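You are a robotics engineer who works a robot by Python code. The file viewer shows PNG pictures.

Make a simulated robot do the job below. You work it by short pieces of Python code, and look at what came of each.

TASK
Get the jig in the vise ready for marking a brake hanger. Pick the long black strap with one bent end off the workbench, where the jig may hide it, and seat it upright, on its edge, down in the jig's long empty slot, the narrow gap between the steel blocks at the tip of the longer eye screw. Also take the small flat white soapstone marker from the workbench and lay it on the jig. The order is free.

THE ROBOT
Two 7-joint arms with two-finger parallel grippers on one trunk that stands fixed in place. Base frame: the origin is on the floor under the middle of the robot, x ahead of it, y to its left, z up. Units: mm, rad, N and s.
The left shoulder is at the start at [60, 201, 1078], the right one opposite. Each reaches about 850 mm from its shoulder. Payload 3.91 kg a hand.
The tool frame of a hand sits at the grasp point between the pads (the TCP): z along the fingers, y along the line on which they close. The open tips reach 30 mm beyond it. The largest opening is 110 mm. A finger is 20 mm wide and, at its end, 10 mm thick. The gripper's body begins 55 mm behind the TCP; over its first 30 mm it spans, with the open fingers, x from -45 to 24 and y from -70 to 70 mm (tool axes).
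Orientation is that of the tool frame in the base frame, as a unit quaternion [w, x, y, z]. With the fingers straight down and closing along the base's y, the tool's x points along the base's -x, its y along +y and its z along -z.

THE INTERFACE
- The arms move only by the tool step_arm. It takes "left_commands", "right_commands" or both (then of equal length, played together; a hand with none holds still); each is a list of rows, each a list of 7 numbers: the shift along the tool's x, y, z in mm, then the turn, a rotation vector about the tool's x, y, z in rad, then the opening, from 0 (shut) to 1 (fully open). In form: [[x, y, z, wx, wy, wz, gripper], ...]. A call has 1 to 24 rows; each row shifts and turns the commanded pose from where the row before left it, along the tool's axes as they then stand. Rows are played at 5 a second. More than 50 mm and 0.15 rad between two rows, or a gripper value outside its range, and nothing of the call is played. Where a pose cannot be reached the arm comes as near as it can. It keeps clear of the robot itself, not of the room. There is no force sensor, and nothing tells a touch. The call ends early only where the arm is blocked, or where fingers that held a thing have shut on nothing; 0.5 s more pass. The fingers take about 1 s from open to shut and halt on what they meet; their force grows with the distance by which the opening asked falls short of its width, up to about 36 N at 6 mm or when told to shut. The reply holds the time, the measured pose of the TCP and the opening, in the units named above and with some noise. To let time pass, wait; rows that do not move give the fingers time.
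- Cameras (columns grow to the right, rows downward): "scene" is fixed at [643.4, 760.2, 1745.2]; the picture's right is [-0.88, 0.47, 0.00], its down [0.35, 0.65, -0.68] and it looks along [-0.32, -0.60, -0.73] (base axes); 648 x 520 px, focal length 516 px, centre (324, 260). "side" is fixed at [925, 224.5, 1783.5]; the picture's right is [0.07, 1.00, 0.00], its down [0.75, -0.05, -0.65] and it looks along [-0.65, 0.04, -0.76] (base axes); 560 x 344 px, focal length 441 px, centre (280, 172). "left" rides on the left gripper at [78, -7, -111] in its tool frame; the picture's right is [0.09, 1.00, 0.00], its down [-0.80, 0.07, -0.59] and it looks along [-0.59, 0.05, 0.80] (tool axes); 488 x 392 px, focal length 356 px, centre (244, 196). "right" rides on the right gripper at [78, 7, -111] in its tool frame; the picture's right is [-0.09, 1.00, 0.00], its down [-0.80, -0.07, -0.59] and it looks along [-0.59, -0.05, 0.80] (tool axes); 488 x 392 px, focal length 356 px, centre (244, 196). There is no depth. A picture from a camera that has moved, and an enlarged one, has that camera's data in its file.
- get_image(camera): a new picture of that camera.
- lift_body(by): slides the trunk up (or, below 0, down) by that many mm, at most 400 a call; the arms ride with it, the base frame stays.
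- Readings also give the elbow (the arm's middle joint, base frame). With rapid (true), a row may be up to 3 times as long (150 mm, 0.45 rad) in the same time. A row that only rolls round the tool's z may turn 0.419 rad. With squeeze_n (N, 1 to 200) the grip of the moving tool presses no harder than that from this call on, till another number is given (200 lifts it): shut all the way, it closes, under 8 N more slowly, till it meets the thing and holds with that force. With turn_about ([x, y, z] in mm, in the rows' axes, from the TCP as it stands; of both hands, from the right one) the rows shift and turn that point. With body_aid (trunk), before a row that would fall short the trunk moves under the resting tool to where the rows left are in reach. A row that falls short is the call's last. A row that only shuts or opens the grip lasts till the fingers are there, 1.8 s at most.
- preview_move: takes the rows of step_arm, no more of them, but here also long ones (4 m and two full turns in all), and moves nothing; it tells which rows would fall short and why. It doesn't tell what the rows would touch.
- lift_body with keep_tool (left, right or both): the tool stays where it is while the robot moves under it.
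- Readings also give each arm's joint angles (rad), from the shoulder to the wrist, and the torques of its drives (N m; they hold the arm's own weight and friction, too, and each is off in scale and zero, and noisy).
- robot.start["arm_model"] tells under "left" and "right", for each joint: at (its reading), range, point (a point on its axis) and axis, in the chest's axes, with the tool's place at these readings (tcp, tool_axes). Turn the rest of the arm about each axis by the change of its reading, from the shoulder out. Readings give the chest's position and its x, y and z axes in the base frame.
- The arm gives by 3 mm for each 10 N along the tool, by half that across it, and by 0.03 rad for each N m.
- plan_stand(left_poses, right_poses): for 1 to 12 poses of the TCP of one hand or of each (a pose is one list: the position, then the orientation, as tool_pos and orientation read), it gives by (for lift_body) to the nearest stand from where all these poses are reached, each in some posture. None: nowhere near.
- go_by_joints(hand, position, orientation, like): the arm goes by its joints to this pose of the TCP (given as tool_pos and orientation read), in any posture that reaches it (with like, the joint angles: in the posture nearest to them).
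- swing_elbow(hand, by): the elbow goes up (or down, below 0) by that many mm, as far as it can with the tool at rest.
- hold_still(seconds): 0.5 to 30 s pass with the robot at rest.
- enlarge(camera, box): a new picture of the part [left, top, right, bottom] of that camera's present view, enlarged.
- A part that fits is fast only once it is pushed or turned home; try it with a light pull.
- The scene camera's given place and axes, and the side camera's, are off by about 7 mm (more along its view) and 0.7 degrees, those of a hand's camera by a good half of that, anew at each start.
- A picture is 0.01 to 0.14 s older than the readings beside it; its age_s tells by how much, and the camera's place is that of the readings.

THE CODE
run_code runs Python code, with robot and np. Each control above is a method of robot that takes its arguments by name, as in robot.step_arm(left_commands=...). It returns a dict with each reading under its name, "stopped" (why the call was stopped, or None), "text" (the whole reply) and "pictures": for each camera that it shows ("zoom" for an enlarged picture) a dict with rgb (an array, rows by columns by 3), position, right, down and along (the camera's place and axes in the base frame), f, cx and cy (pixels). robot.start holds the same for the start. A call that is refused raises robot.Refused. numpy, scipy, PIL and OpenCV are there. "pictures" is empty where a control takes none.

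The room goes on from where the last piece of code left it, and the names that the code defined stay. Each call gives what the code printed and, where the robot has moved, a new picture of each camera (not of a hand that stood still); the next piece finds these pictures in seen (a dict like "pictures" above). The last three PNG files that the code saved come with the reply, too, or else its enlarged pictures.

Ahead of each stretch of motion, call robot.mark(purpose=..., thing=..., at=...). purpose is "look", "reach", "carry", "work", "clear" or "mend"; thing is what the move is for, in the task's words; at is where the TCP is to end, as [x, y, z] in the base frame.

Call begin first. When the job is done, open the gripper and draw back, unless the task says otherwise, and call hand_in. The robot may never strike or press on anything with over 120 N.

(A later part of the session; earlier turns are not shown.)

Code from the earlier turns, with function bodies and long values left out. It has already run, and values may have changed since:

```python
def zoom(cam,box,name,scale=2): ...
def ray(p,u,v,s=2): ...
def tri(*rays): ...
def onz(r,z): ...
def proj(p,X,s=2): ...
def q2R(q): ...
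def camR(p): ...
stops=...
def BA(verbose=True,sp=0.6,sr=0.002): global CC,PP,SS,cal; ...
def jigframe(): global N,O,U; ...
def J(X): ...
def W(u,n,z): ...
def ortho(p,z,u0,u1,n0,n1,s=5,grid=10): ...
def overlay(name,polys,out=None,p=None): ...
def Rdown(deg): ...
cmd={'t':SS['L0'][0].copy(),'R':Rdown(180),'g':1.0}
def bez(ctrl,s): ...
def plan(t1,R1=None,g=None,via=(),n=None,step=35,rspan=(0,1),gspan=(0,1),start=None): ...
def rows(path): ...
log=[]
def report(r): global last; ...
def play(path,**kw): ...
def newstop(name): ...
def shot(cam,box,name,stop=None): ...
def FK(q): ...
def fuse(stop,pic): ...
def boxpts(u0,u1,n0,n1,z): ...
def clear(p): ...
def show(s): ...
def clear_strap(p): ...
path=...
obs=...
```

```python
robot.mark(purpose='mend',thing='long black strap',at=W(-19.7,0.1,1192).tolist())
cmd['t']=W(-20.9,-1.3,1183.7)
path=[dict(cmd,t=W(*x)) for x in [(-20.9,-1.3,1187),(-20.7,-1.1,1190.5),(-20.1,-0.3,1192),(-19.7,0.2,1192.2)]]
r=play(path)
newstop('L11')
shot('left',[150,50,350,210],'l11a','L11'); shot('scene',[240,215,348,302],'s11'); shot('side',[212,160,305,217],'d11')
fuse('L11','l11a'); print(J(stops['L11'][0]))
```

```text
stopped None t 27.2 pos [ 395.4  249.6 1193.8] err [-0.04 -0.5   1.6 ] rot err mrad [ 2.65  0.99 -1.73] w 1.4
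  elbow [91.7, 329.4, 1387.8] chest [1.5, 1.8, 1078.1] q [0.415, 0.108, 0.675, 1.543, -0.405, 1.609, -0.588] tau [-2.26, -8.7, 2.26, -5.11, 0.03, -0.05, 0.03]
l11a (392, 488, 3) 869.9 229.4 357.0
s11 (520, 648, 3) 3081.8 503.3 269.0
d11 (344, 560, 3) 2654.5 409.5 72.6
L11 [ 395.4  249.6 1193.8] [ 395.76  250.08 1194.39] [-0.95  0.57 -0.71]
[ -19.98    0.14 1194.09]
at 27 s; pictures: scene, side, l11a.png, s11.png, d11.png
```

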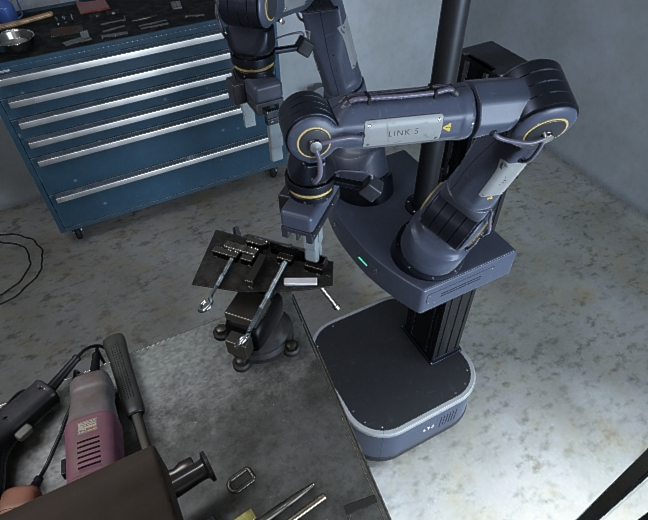

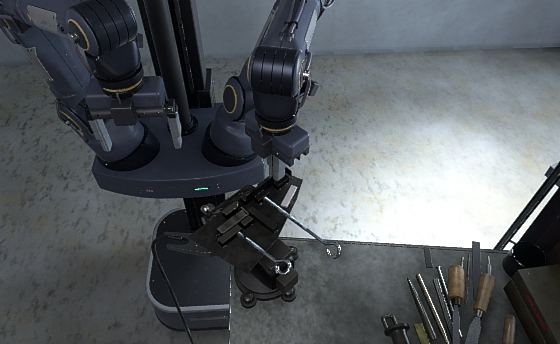

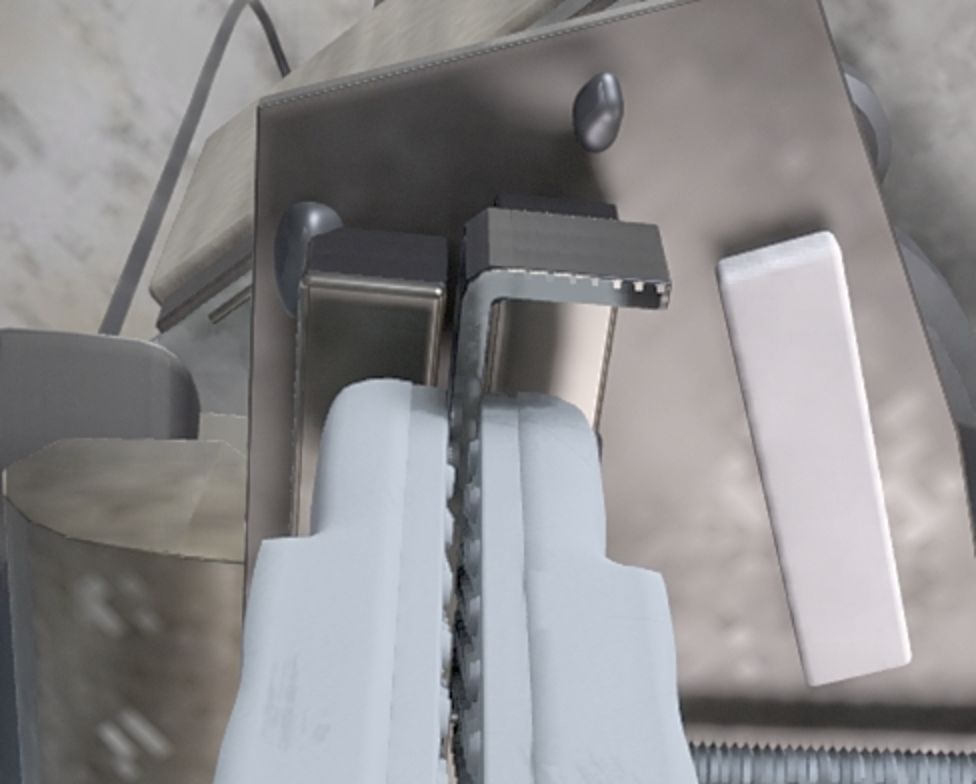

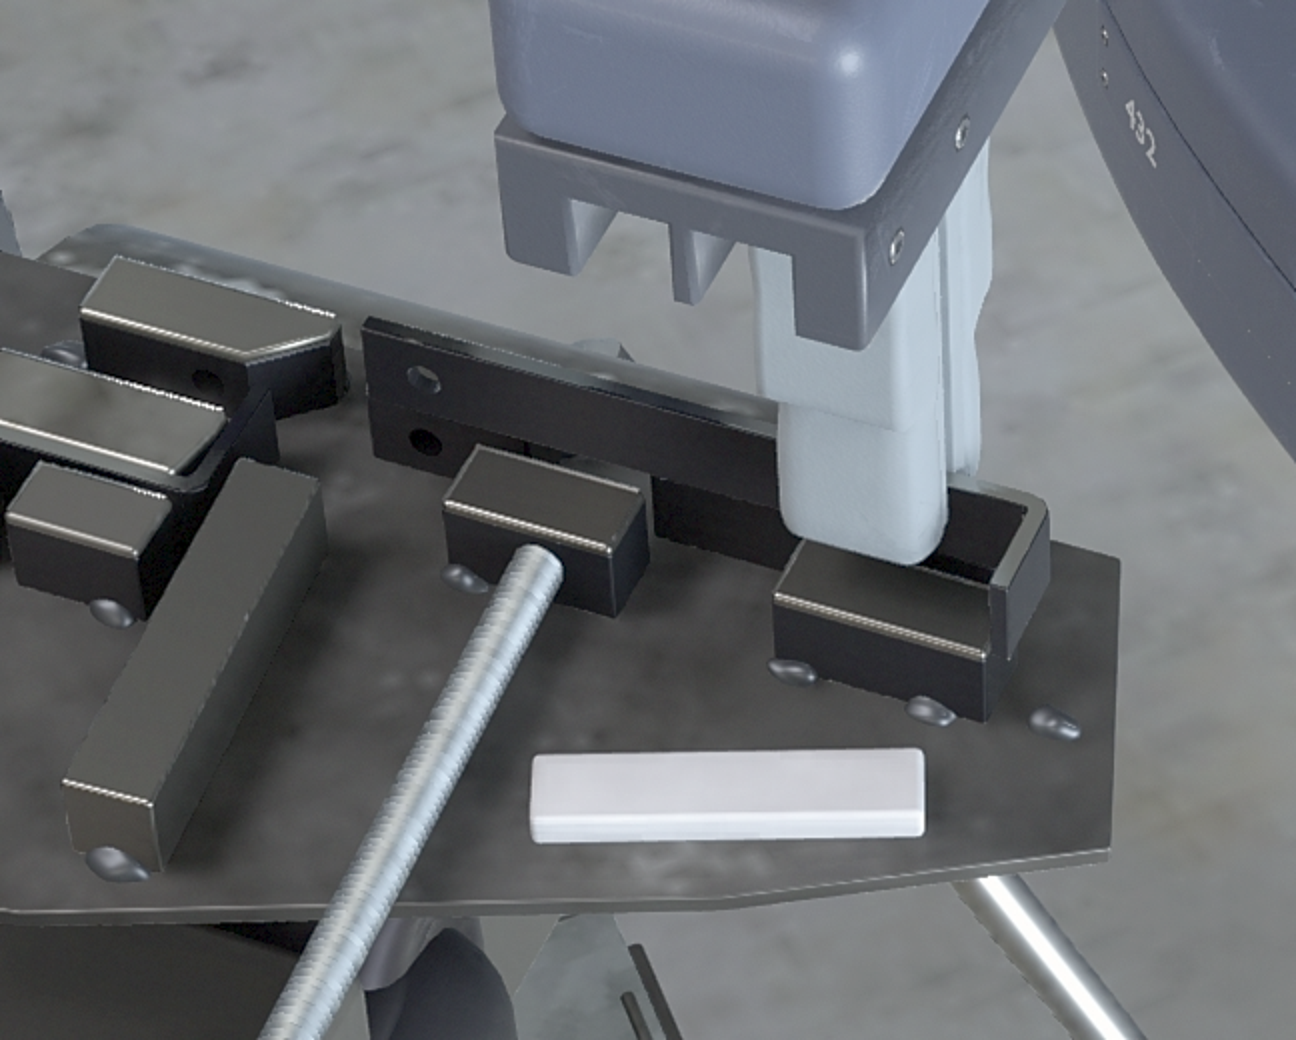

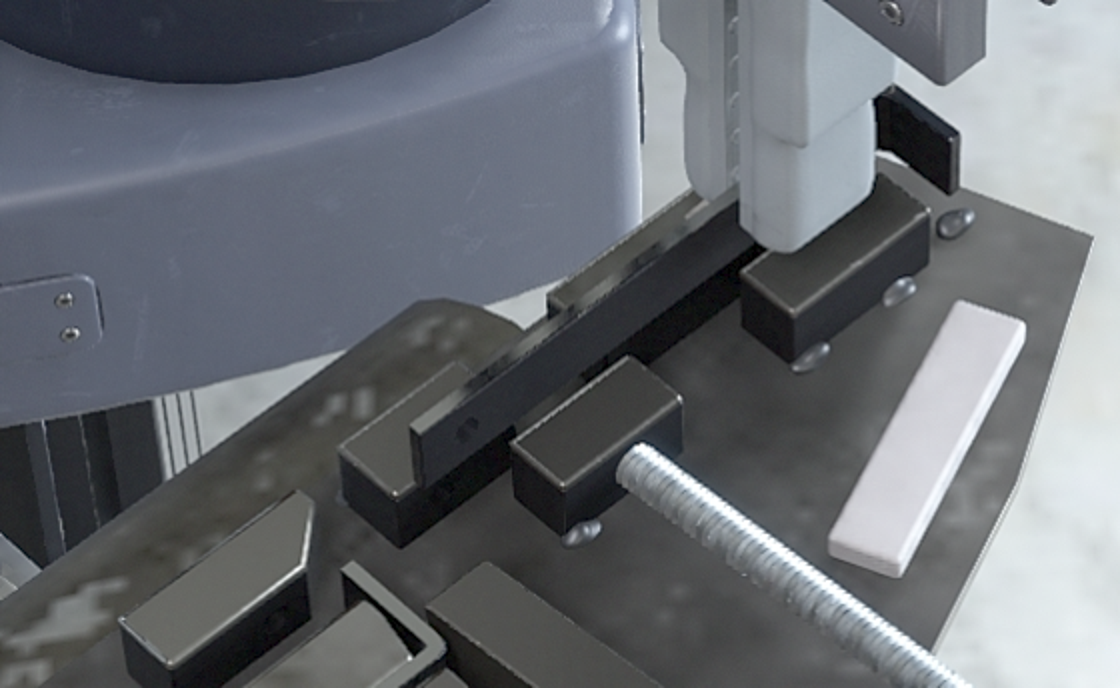

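```python
robot.mark(purpose='carry',thing='long black strap',at=W(-19.6,0.1,1184).tolist())
cmd['t']=W(-19.6,0.45,1193.6)
path=[dict(cmd,t=W(-19.6,0.4,z)) for z in (1192.8,1191.6,1190.4,1189.3,1188.6)]
r=play(path)
newstop('L12')
shot('left',[150,50,350,210],'l12a','L12'); shot('scene',[240,215,348,302],'s12'); shot('side',[212,160,305,217],'d12')
fuse('L12','l12a'); print(J(stops['L12'][0]))
```

```text
stopped None t 28.5 pos [ 394.4  249.4 1187.3] err [-1.13 -0.9  -1.3 ] rot err mrad [ 0.83  1.82 -1.73] w 1.4
  elbow [90.3, 329.5, 1388.6] chest [1.5, 1.8, 1078.1] q [0.419, 0.108, 0.672, 1.559, -0.405, 1.592, -0.588] tau [-2.09, -8.67, 2.24, -5.15, 0.08, -0.04, 0.01]
l12a (392, 488, 3) 869.9 229.4 357.0
s12 (520, 648, 3) 3081.8 503.3 269.0
d12 (344, 560, 3) 2654.5 409.5 72.6
L12 [ 394.4  249.4 1187.3] [ 396.37  249.84 1187.11] [1.79 0.97 1.52]
[ -20.02   -0.16 1187.2 ]
at 29 s; pictures: scene, left, side, l12a.png, s12.png, d12.png
```

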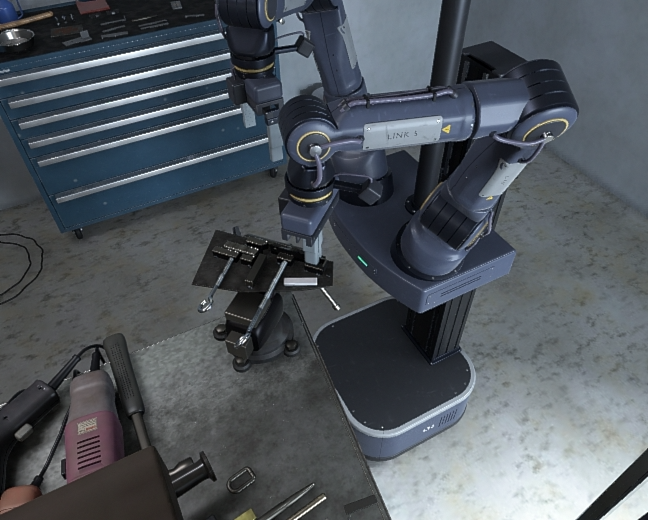

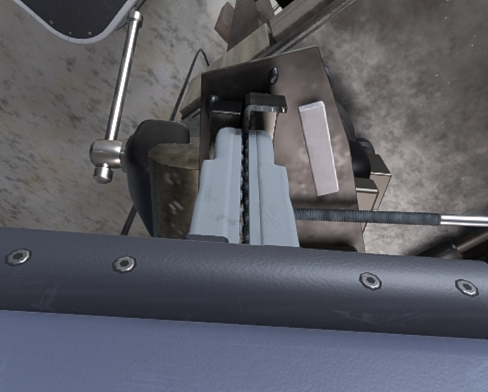

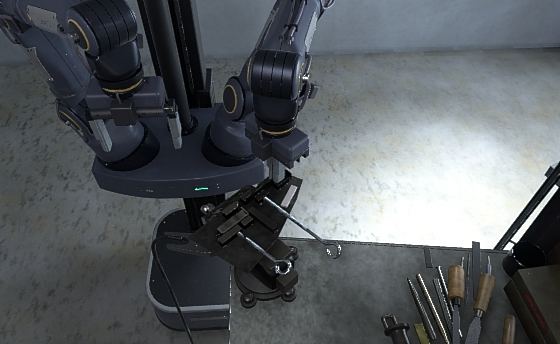

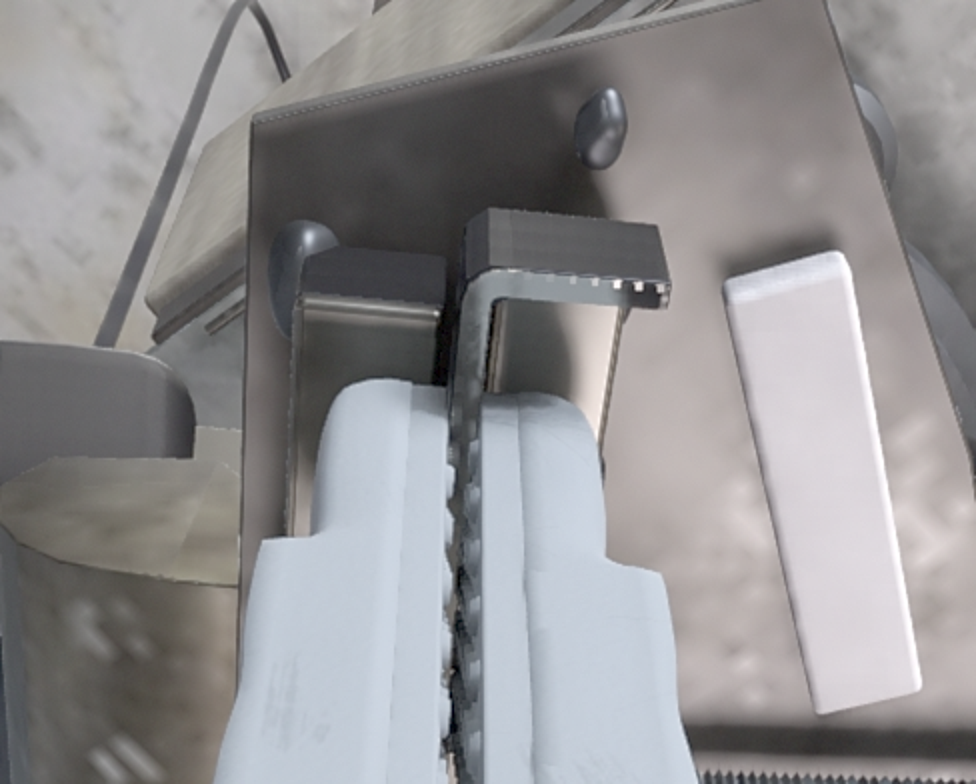

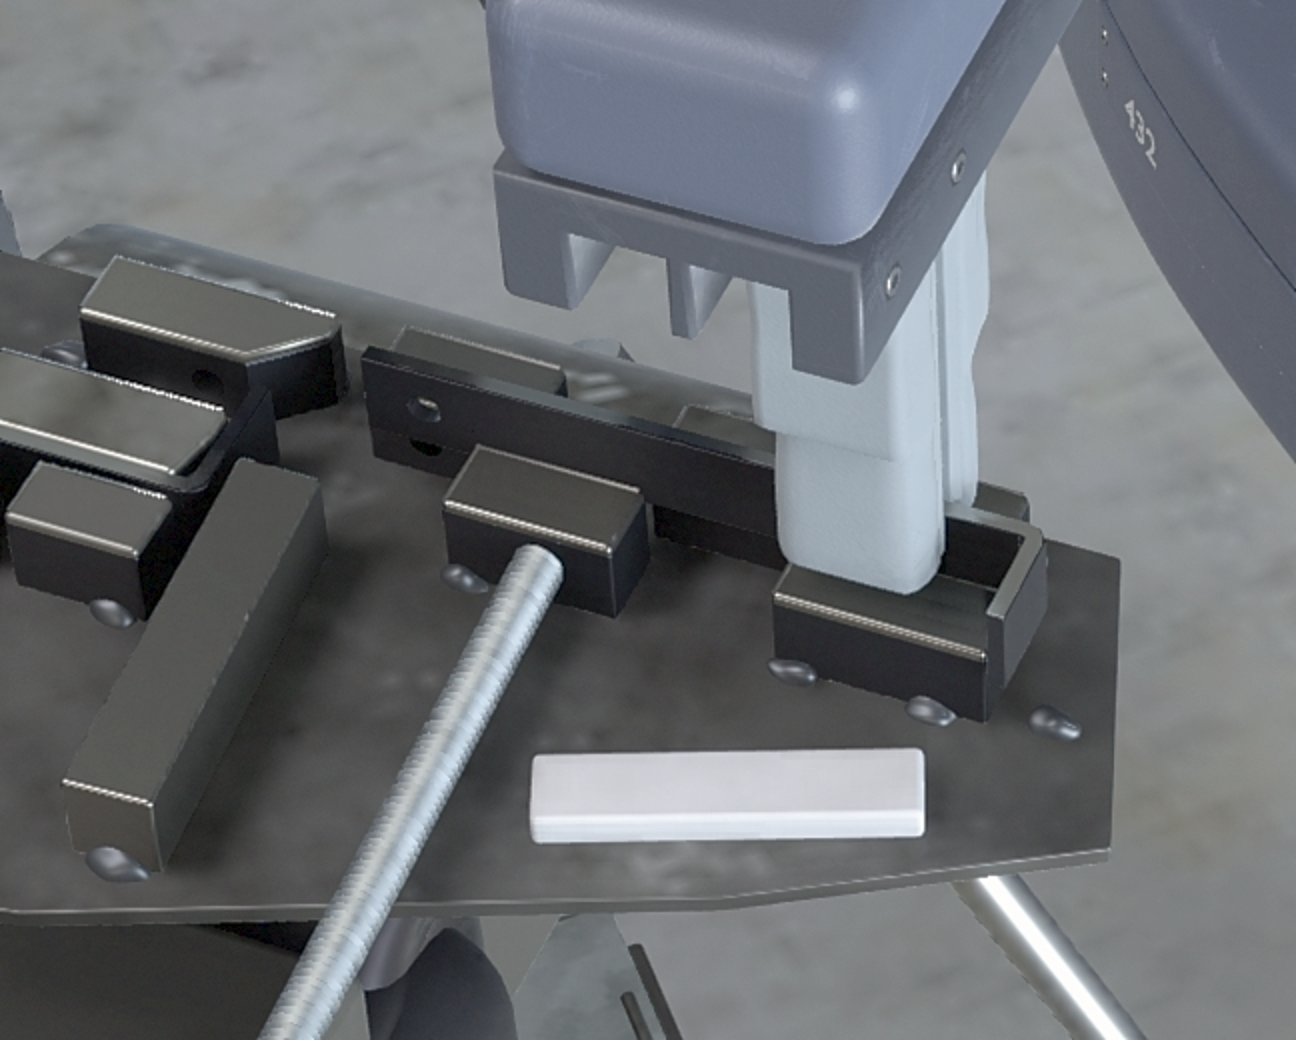

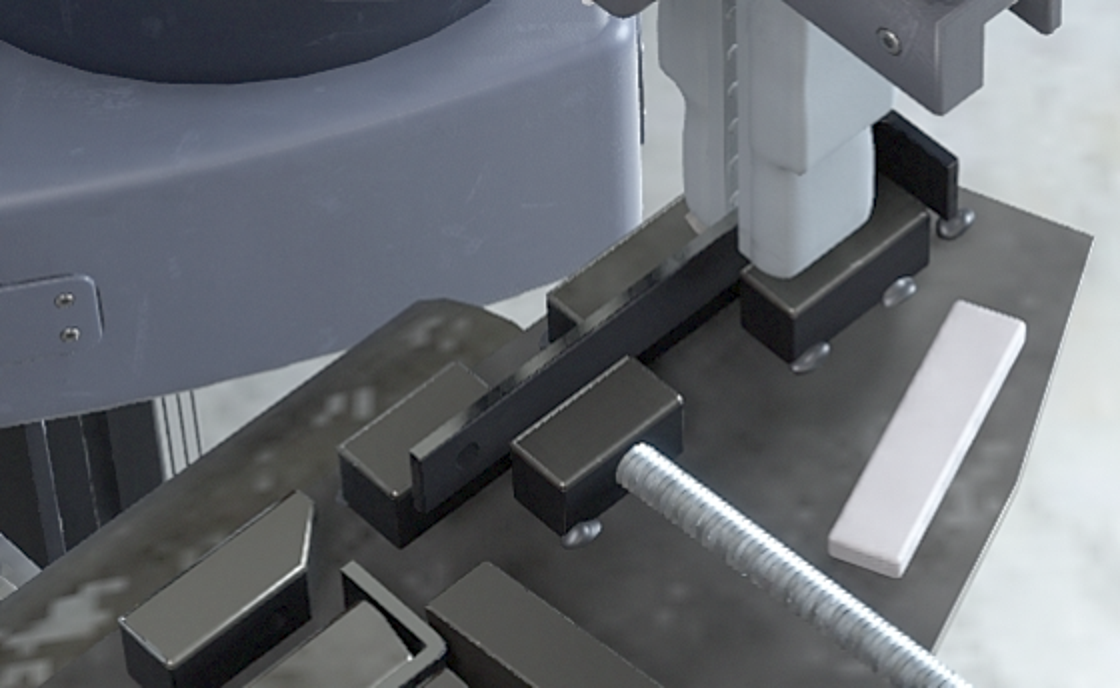

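```python
cmd['t']=W(-19.7,0.3,1187.2)
r=play([dict(cmd,t=W(-19.7,0.25,z)) for z in (1186.2,1184.8,1183.9)])
ok=r['left_tool_pos'][2]<1185.5 and r['left_joint torques'][3]<-3.5
print('ok',ok)
if ok:
    robot.mark(purpose='clear',thing='long black strap',at=cmd['t'].tolist())
    r=play([dict(cmd,g=14/110)])
newstop('L13')
shot('left',[150,50,350,210],'l13a','L13'); shot('scene',[240,215,348,302],'s13'); shot('side',[212,160,305,217],'d13')
fuse('L13','l13a'); print(J(stops['L13'][0]))
```

```text
stopped None t 29.4 pos [ 395.5  249.5 1184.3] err [ 0.02 -0.63  0.4 ] rot err mrad [ 2.65  0.99 -1.73] w 1.4
  elbow [90.3, 329.5, 1388.6] chest [1.5, 1.8, 1078.1] q [0.421, 0.108, 0.67, 1.567, -0.405, 1.581, -0.586] tau [-2.29, -8.03, 2.22, -5.18, 0.02, -0.03, 0.01]
ok True
stopped None t 30.2 pos [ 394.9  249.4 1185. ] err [-0.58 -0.73  1.1 ] rot err mrad [ 4.47  0.17 -1.73] w 14.5
  elbow [90.3, 329.5, 1388.6] chest [1.5, 1.8, 1078.1] q [0.421, 0.108, 0.668, 1.567, -0.405, 1.583, -0.588] tau [-2.35, -8.14, 2.37, -5.09, 0.02, -0.01, 0.07]
l13a (392, 488, 3) 869.9 229.4 357.0
s13 (520, 648, 3) 3081.8 503.3 269.0
d13 (344, 560, 3) 2654.5 409.5 72.6
L13 [ 394.9  249.4 1185. ] [ 395.12  250.49 1185.61] [-0.25  1.21 -0.85]
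[ -19.53   -0.23 1185.31]
at 30 s; pictures: scene, left, side, l13a.png, s13.png, d13.png
```

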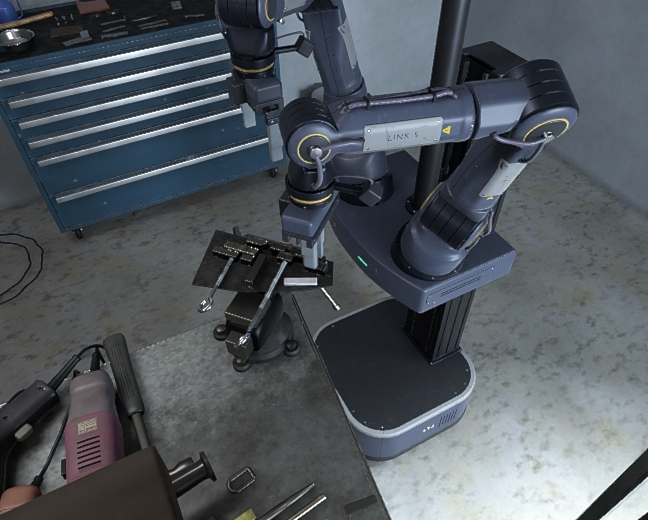

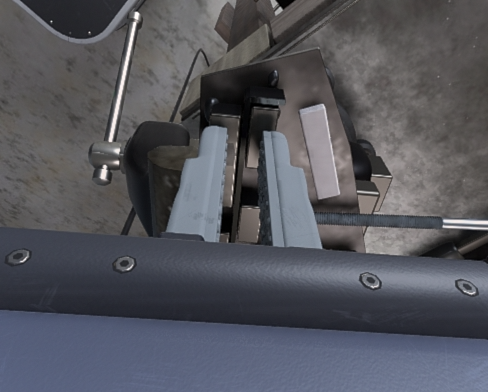

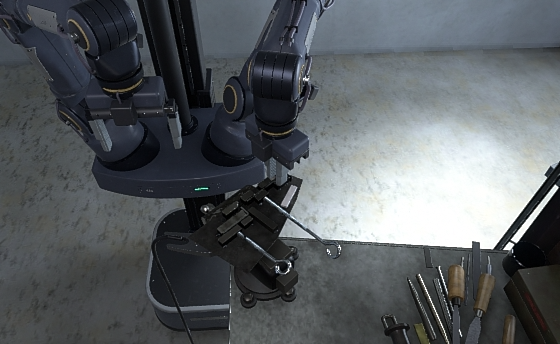

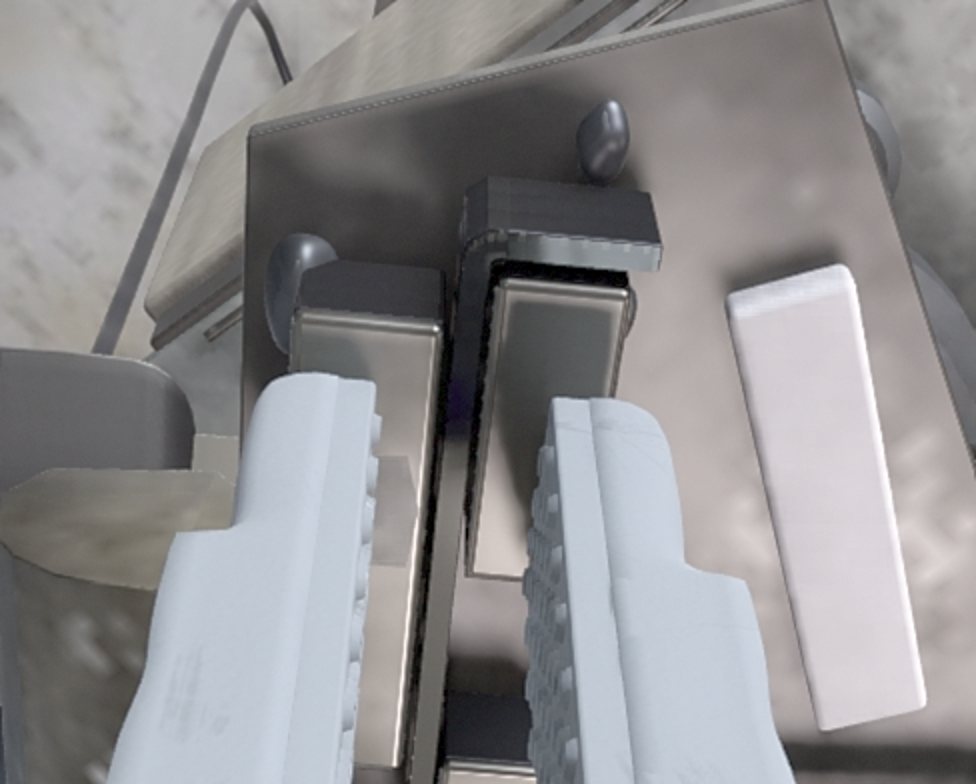

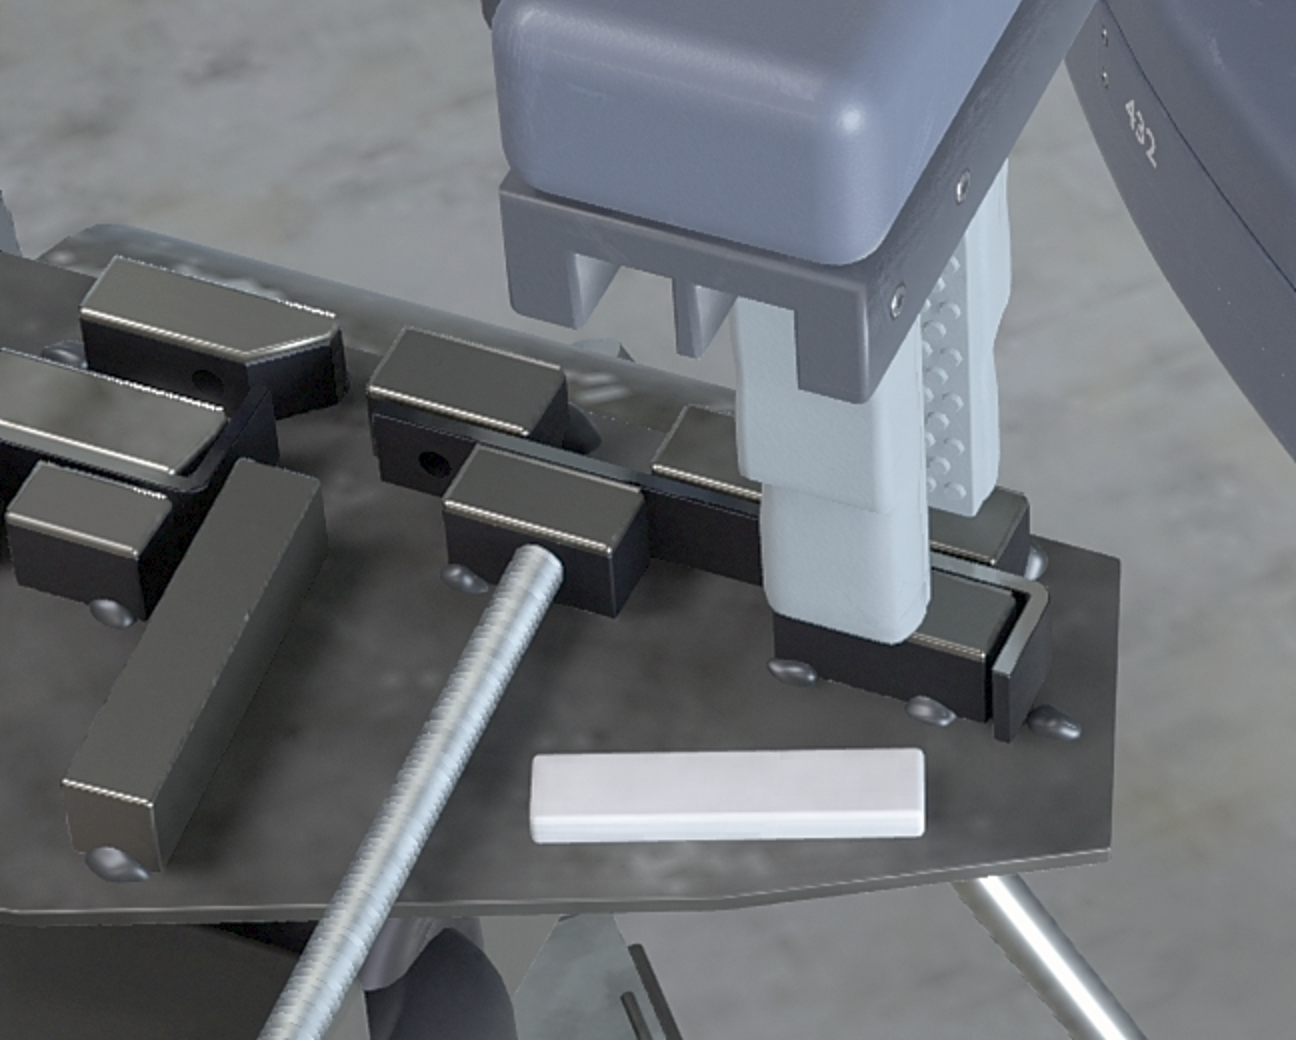

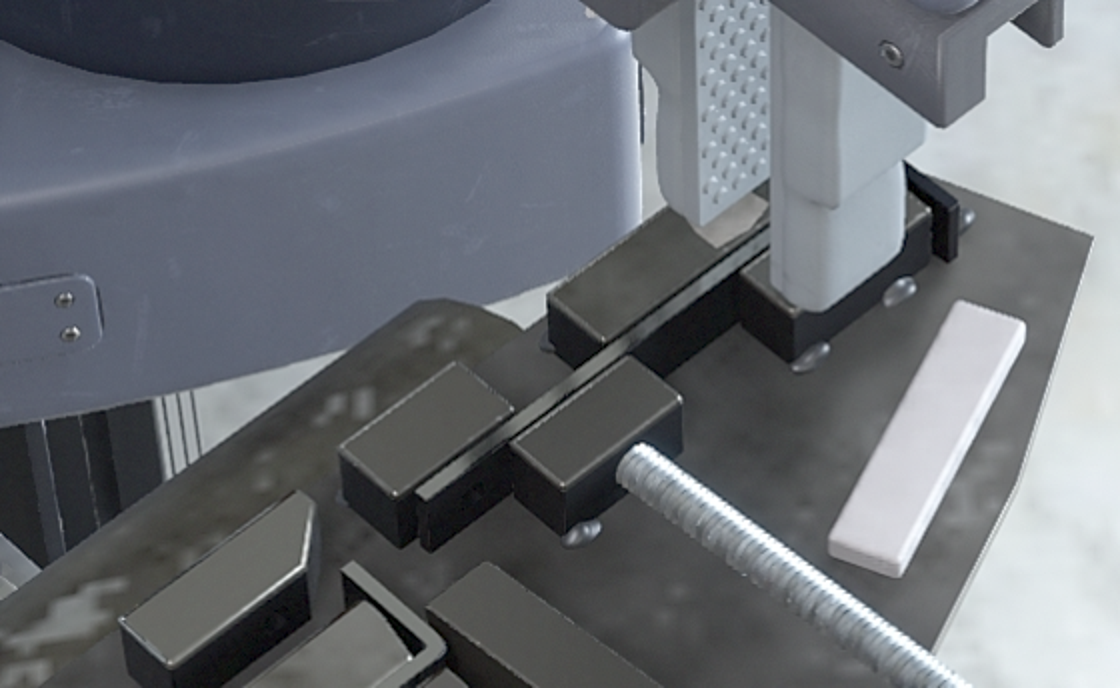

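```python
chk={'free top':((374,413),(427,502)),'free bot':((381,480),(430,555)),'tip top':((1008,672),(958,206)),'tip bot':((1009,742),(957,257))}
zz={}
for k,(a,b) in chk.items():
    x,e=tri(ray(cal('s13'),*a),ray(cal('d13'),*b)); zz[k]=x[2]; print(k,J(x),np.round(e,2))
print('plate',PP['F4b'][2],PP['S1b'][2],'block tops',PP['F4'][2],PP['B1'][2])
if max(zz['free bot'],zz['tip bot'])<1141.5:
    end=np.array([345.,335,1275])
    robot.mark(purpose='clear',thing='long black strap',at=end.tolist())
    path=plan(end,g=1.0,via=[cmd['t']+[0,0,80]],n=9,gspan=(0.2,0.9))
    print(robot.preview_move(left_commands=rows(path))['text'])
    r=play(path)
    shot('scene',[180,210,350,346],'s14'); shot('side',[212,165,305,222],'d14')
```

```text
free top [ -94.44    1.54 1152.91] [0.1 0.1]
free bot [ -94.62    1.4  1139.64] [0.05 0.05]
tip top [   4.05   15.79 1152.95] [0.41 0.41]
tip bot [   4.3    15.92 1139.89] [0.06 0.06]
plate 1140.3520865140008 1140.9984757904795 block tops 1152.7401349078052 1152.7435779392345
every row is in reach
stopped None t 32.5 pos [ 345.4  334.2 1274.9] err [ 0.4 -0.8 -0.1] rot err mrad [5.3  1.99 0.92] w 110.1
  elbow [44.4, 308.8, 1397.1] chest [1.4, 1.9, 1078.1] q [0.524, -0.051, 0.536, 1.333, -0.337, 1.845, -0.934] tau [-1.34, -7.51, 1.62, -4.69, 0.1, -0.02, 0.0]
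s14 (520, 648, 3) 1965.4 548.9 191.4
d14 (344, 560, 3) 2654.5 409.5 42.5
at 32 s; pictures: scene, left, side, s14.png, d14.png
```

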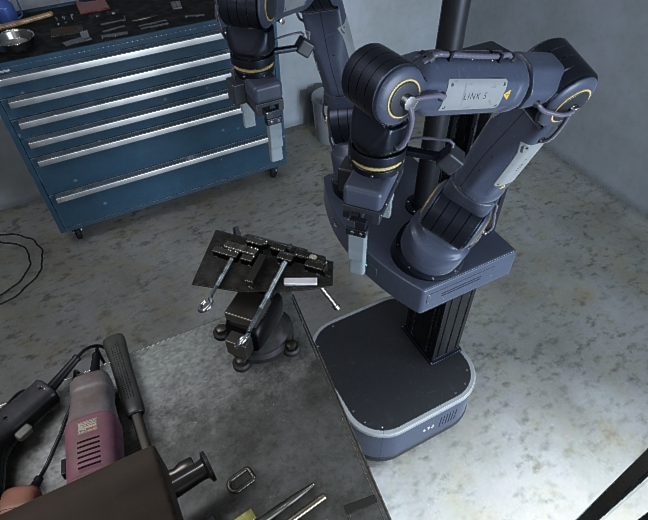

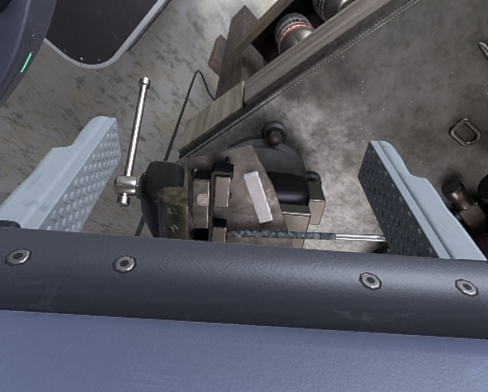

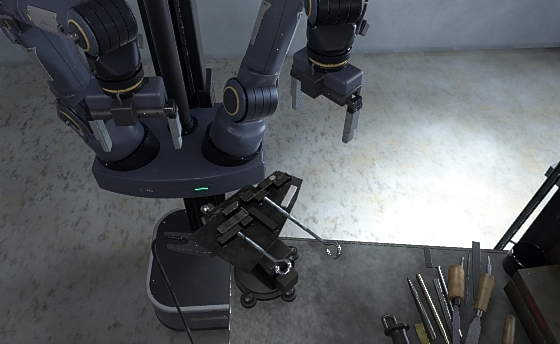

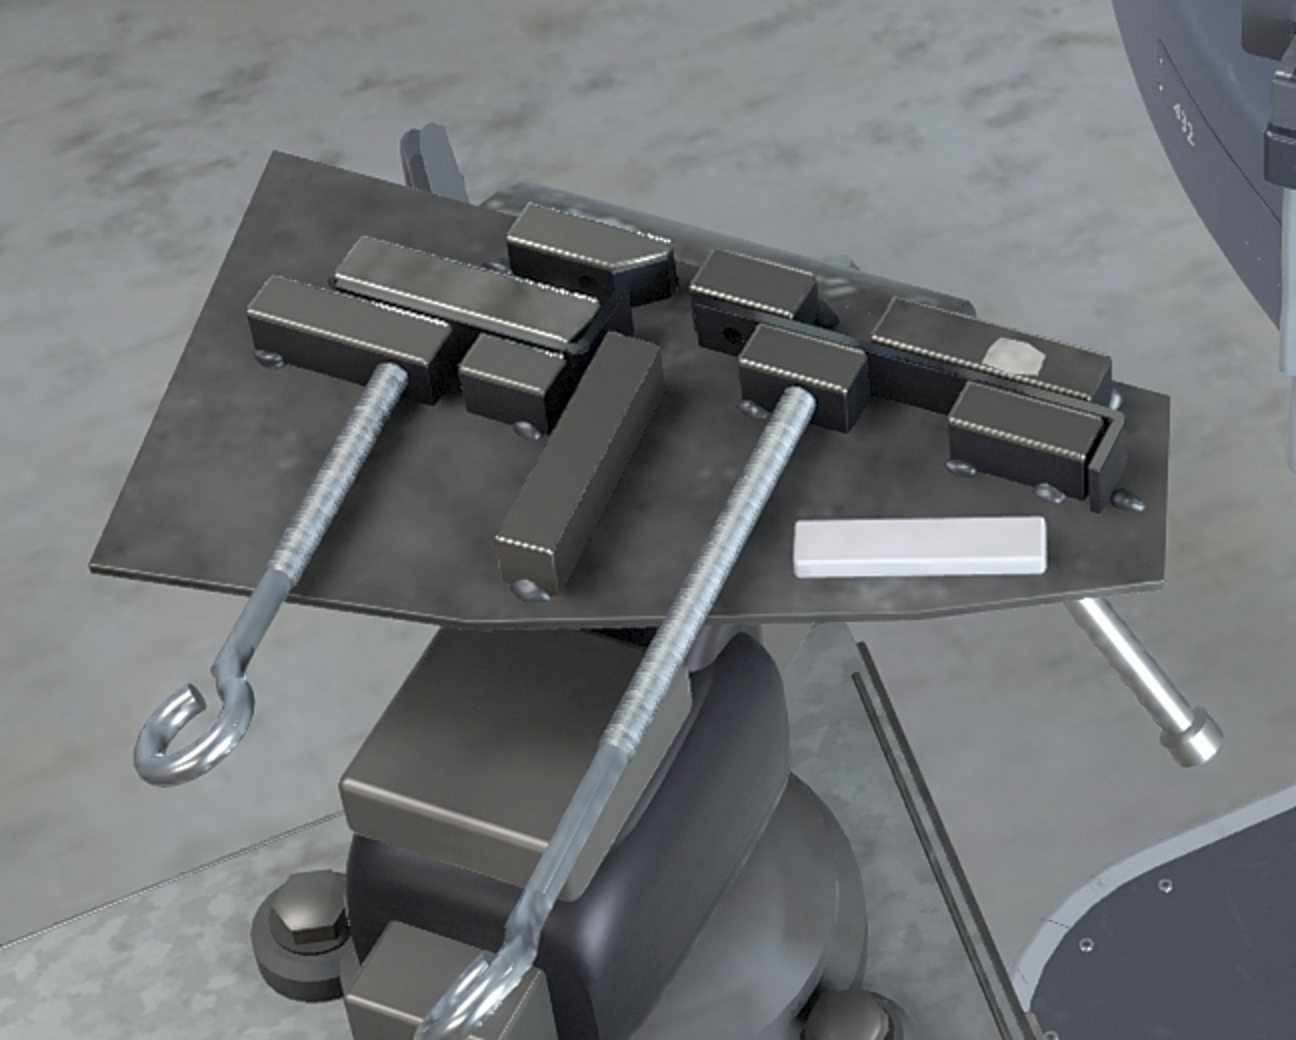

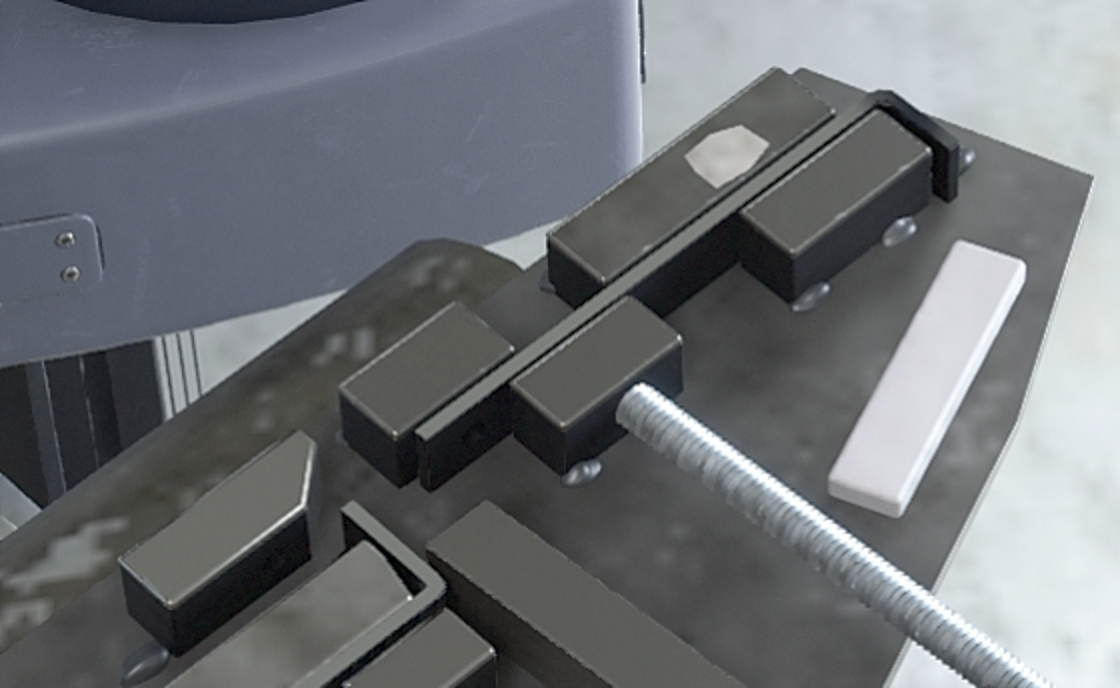

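Request:
hand_in()

```text
Handed in.
```

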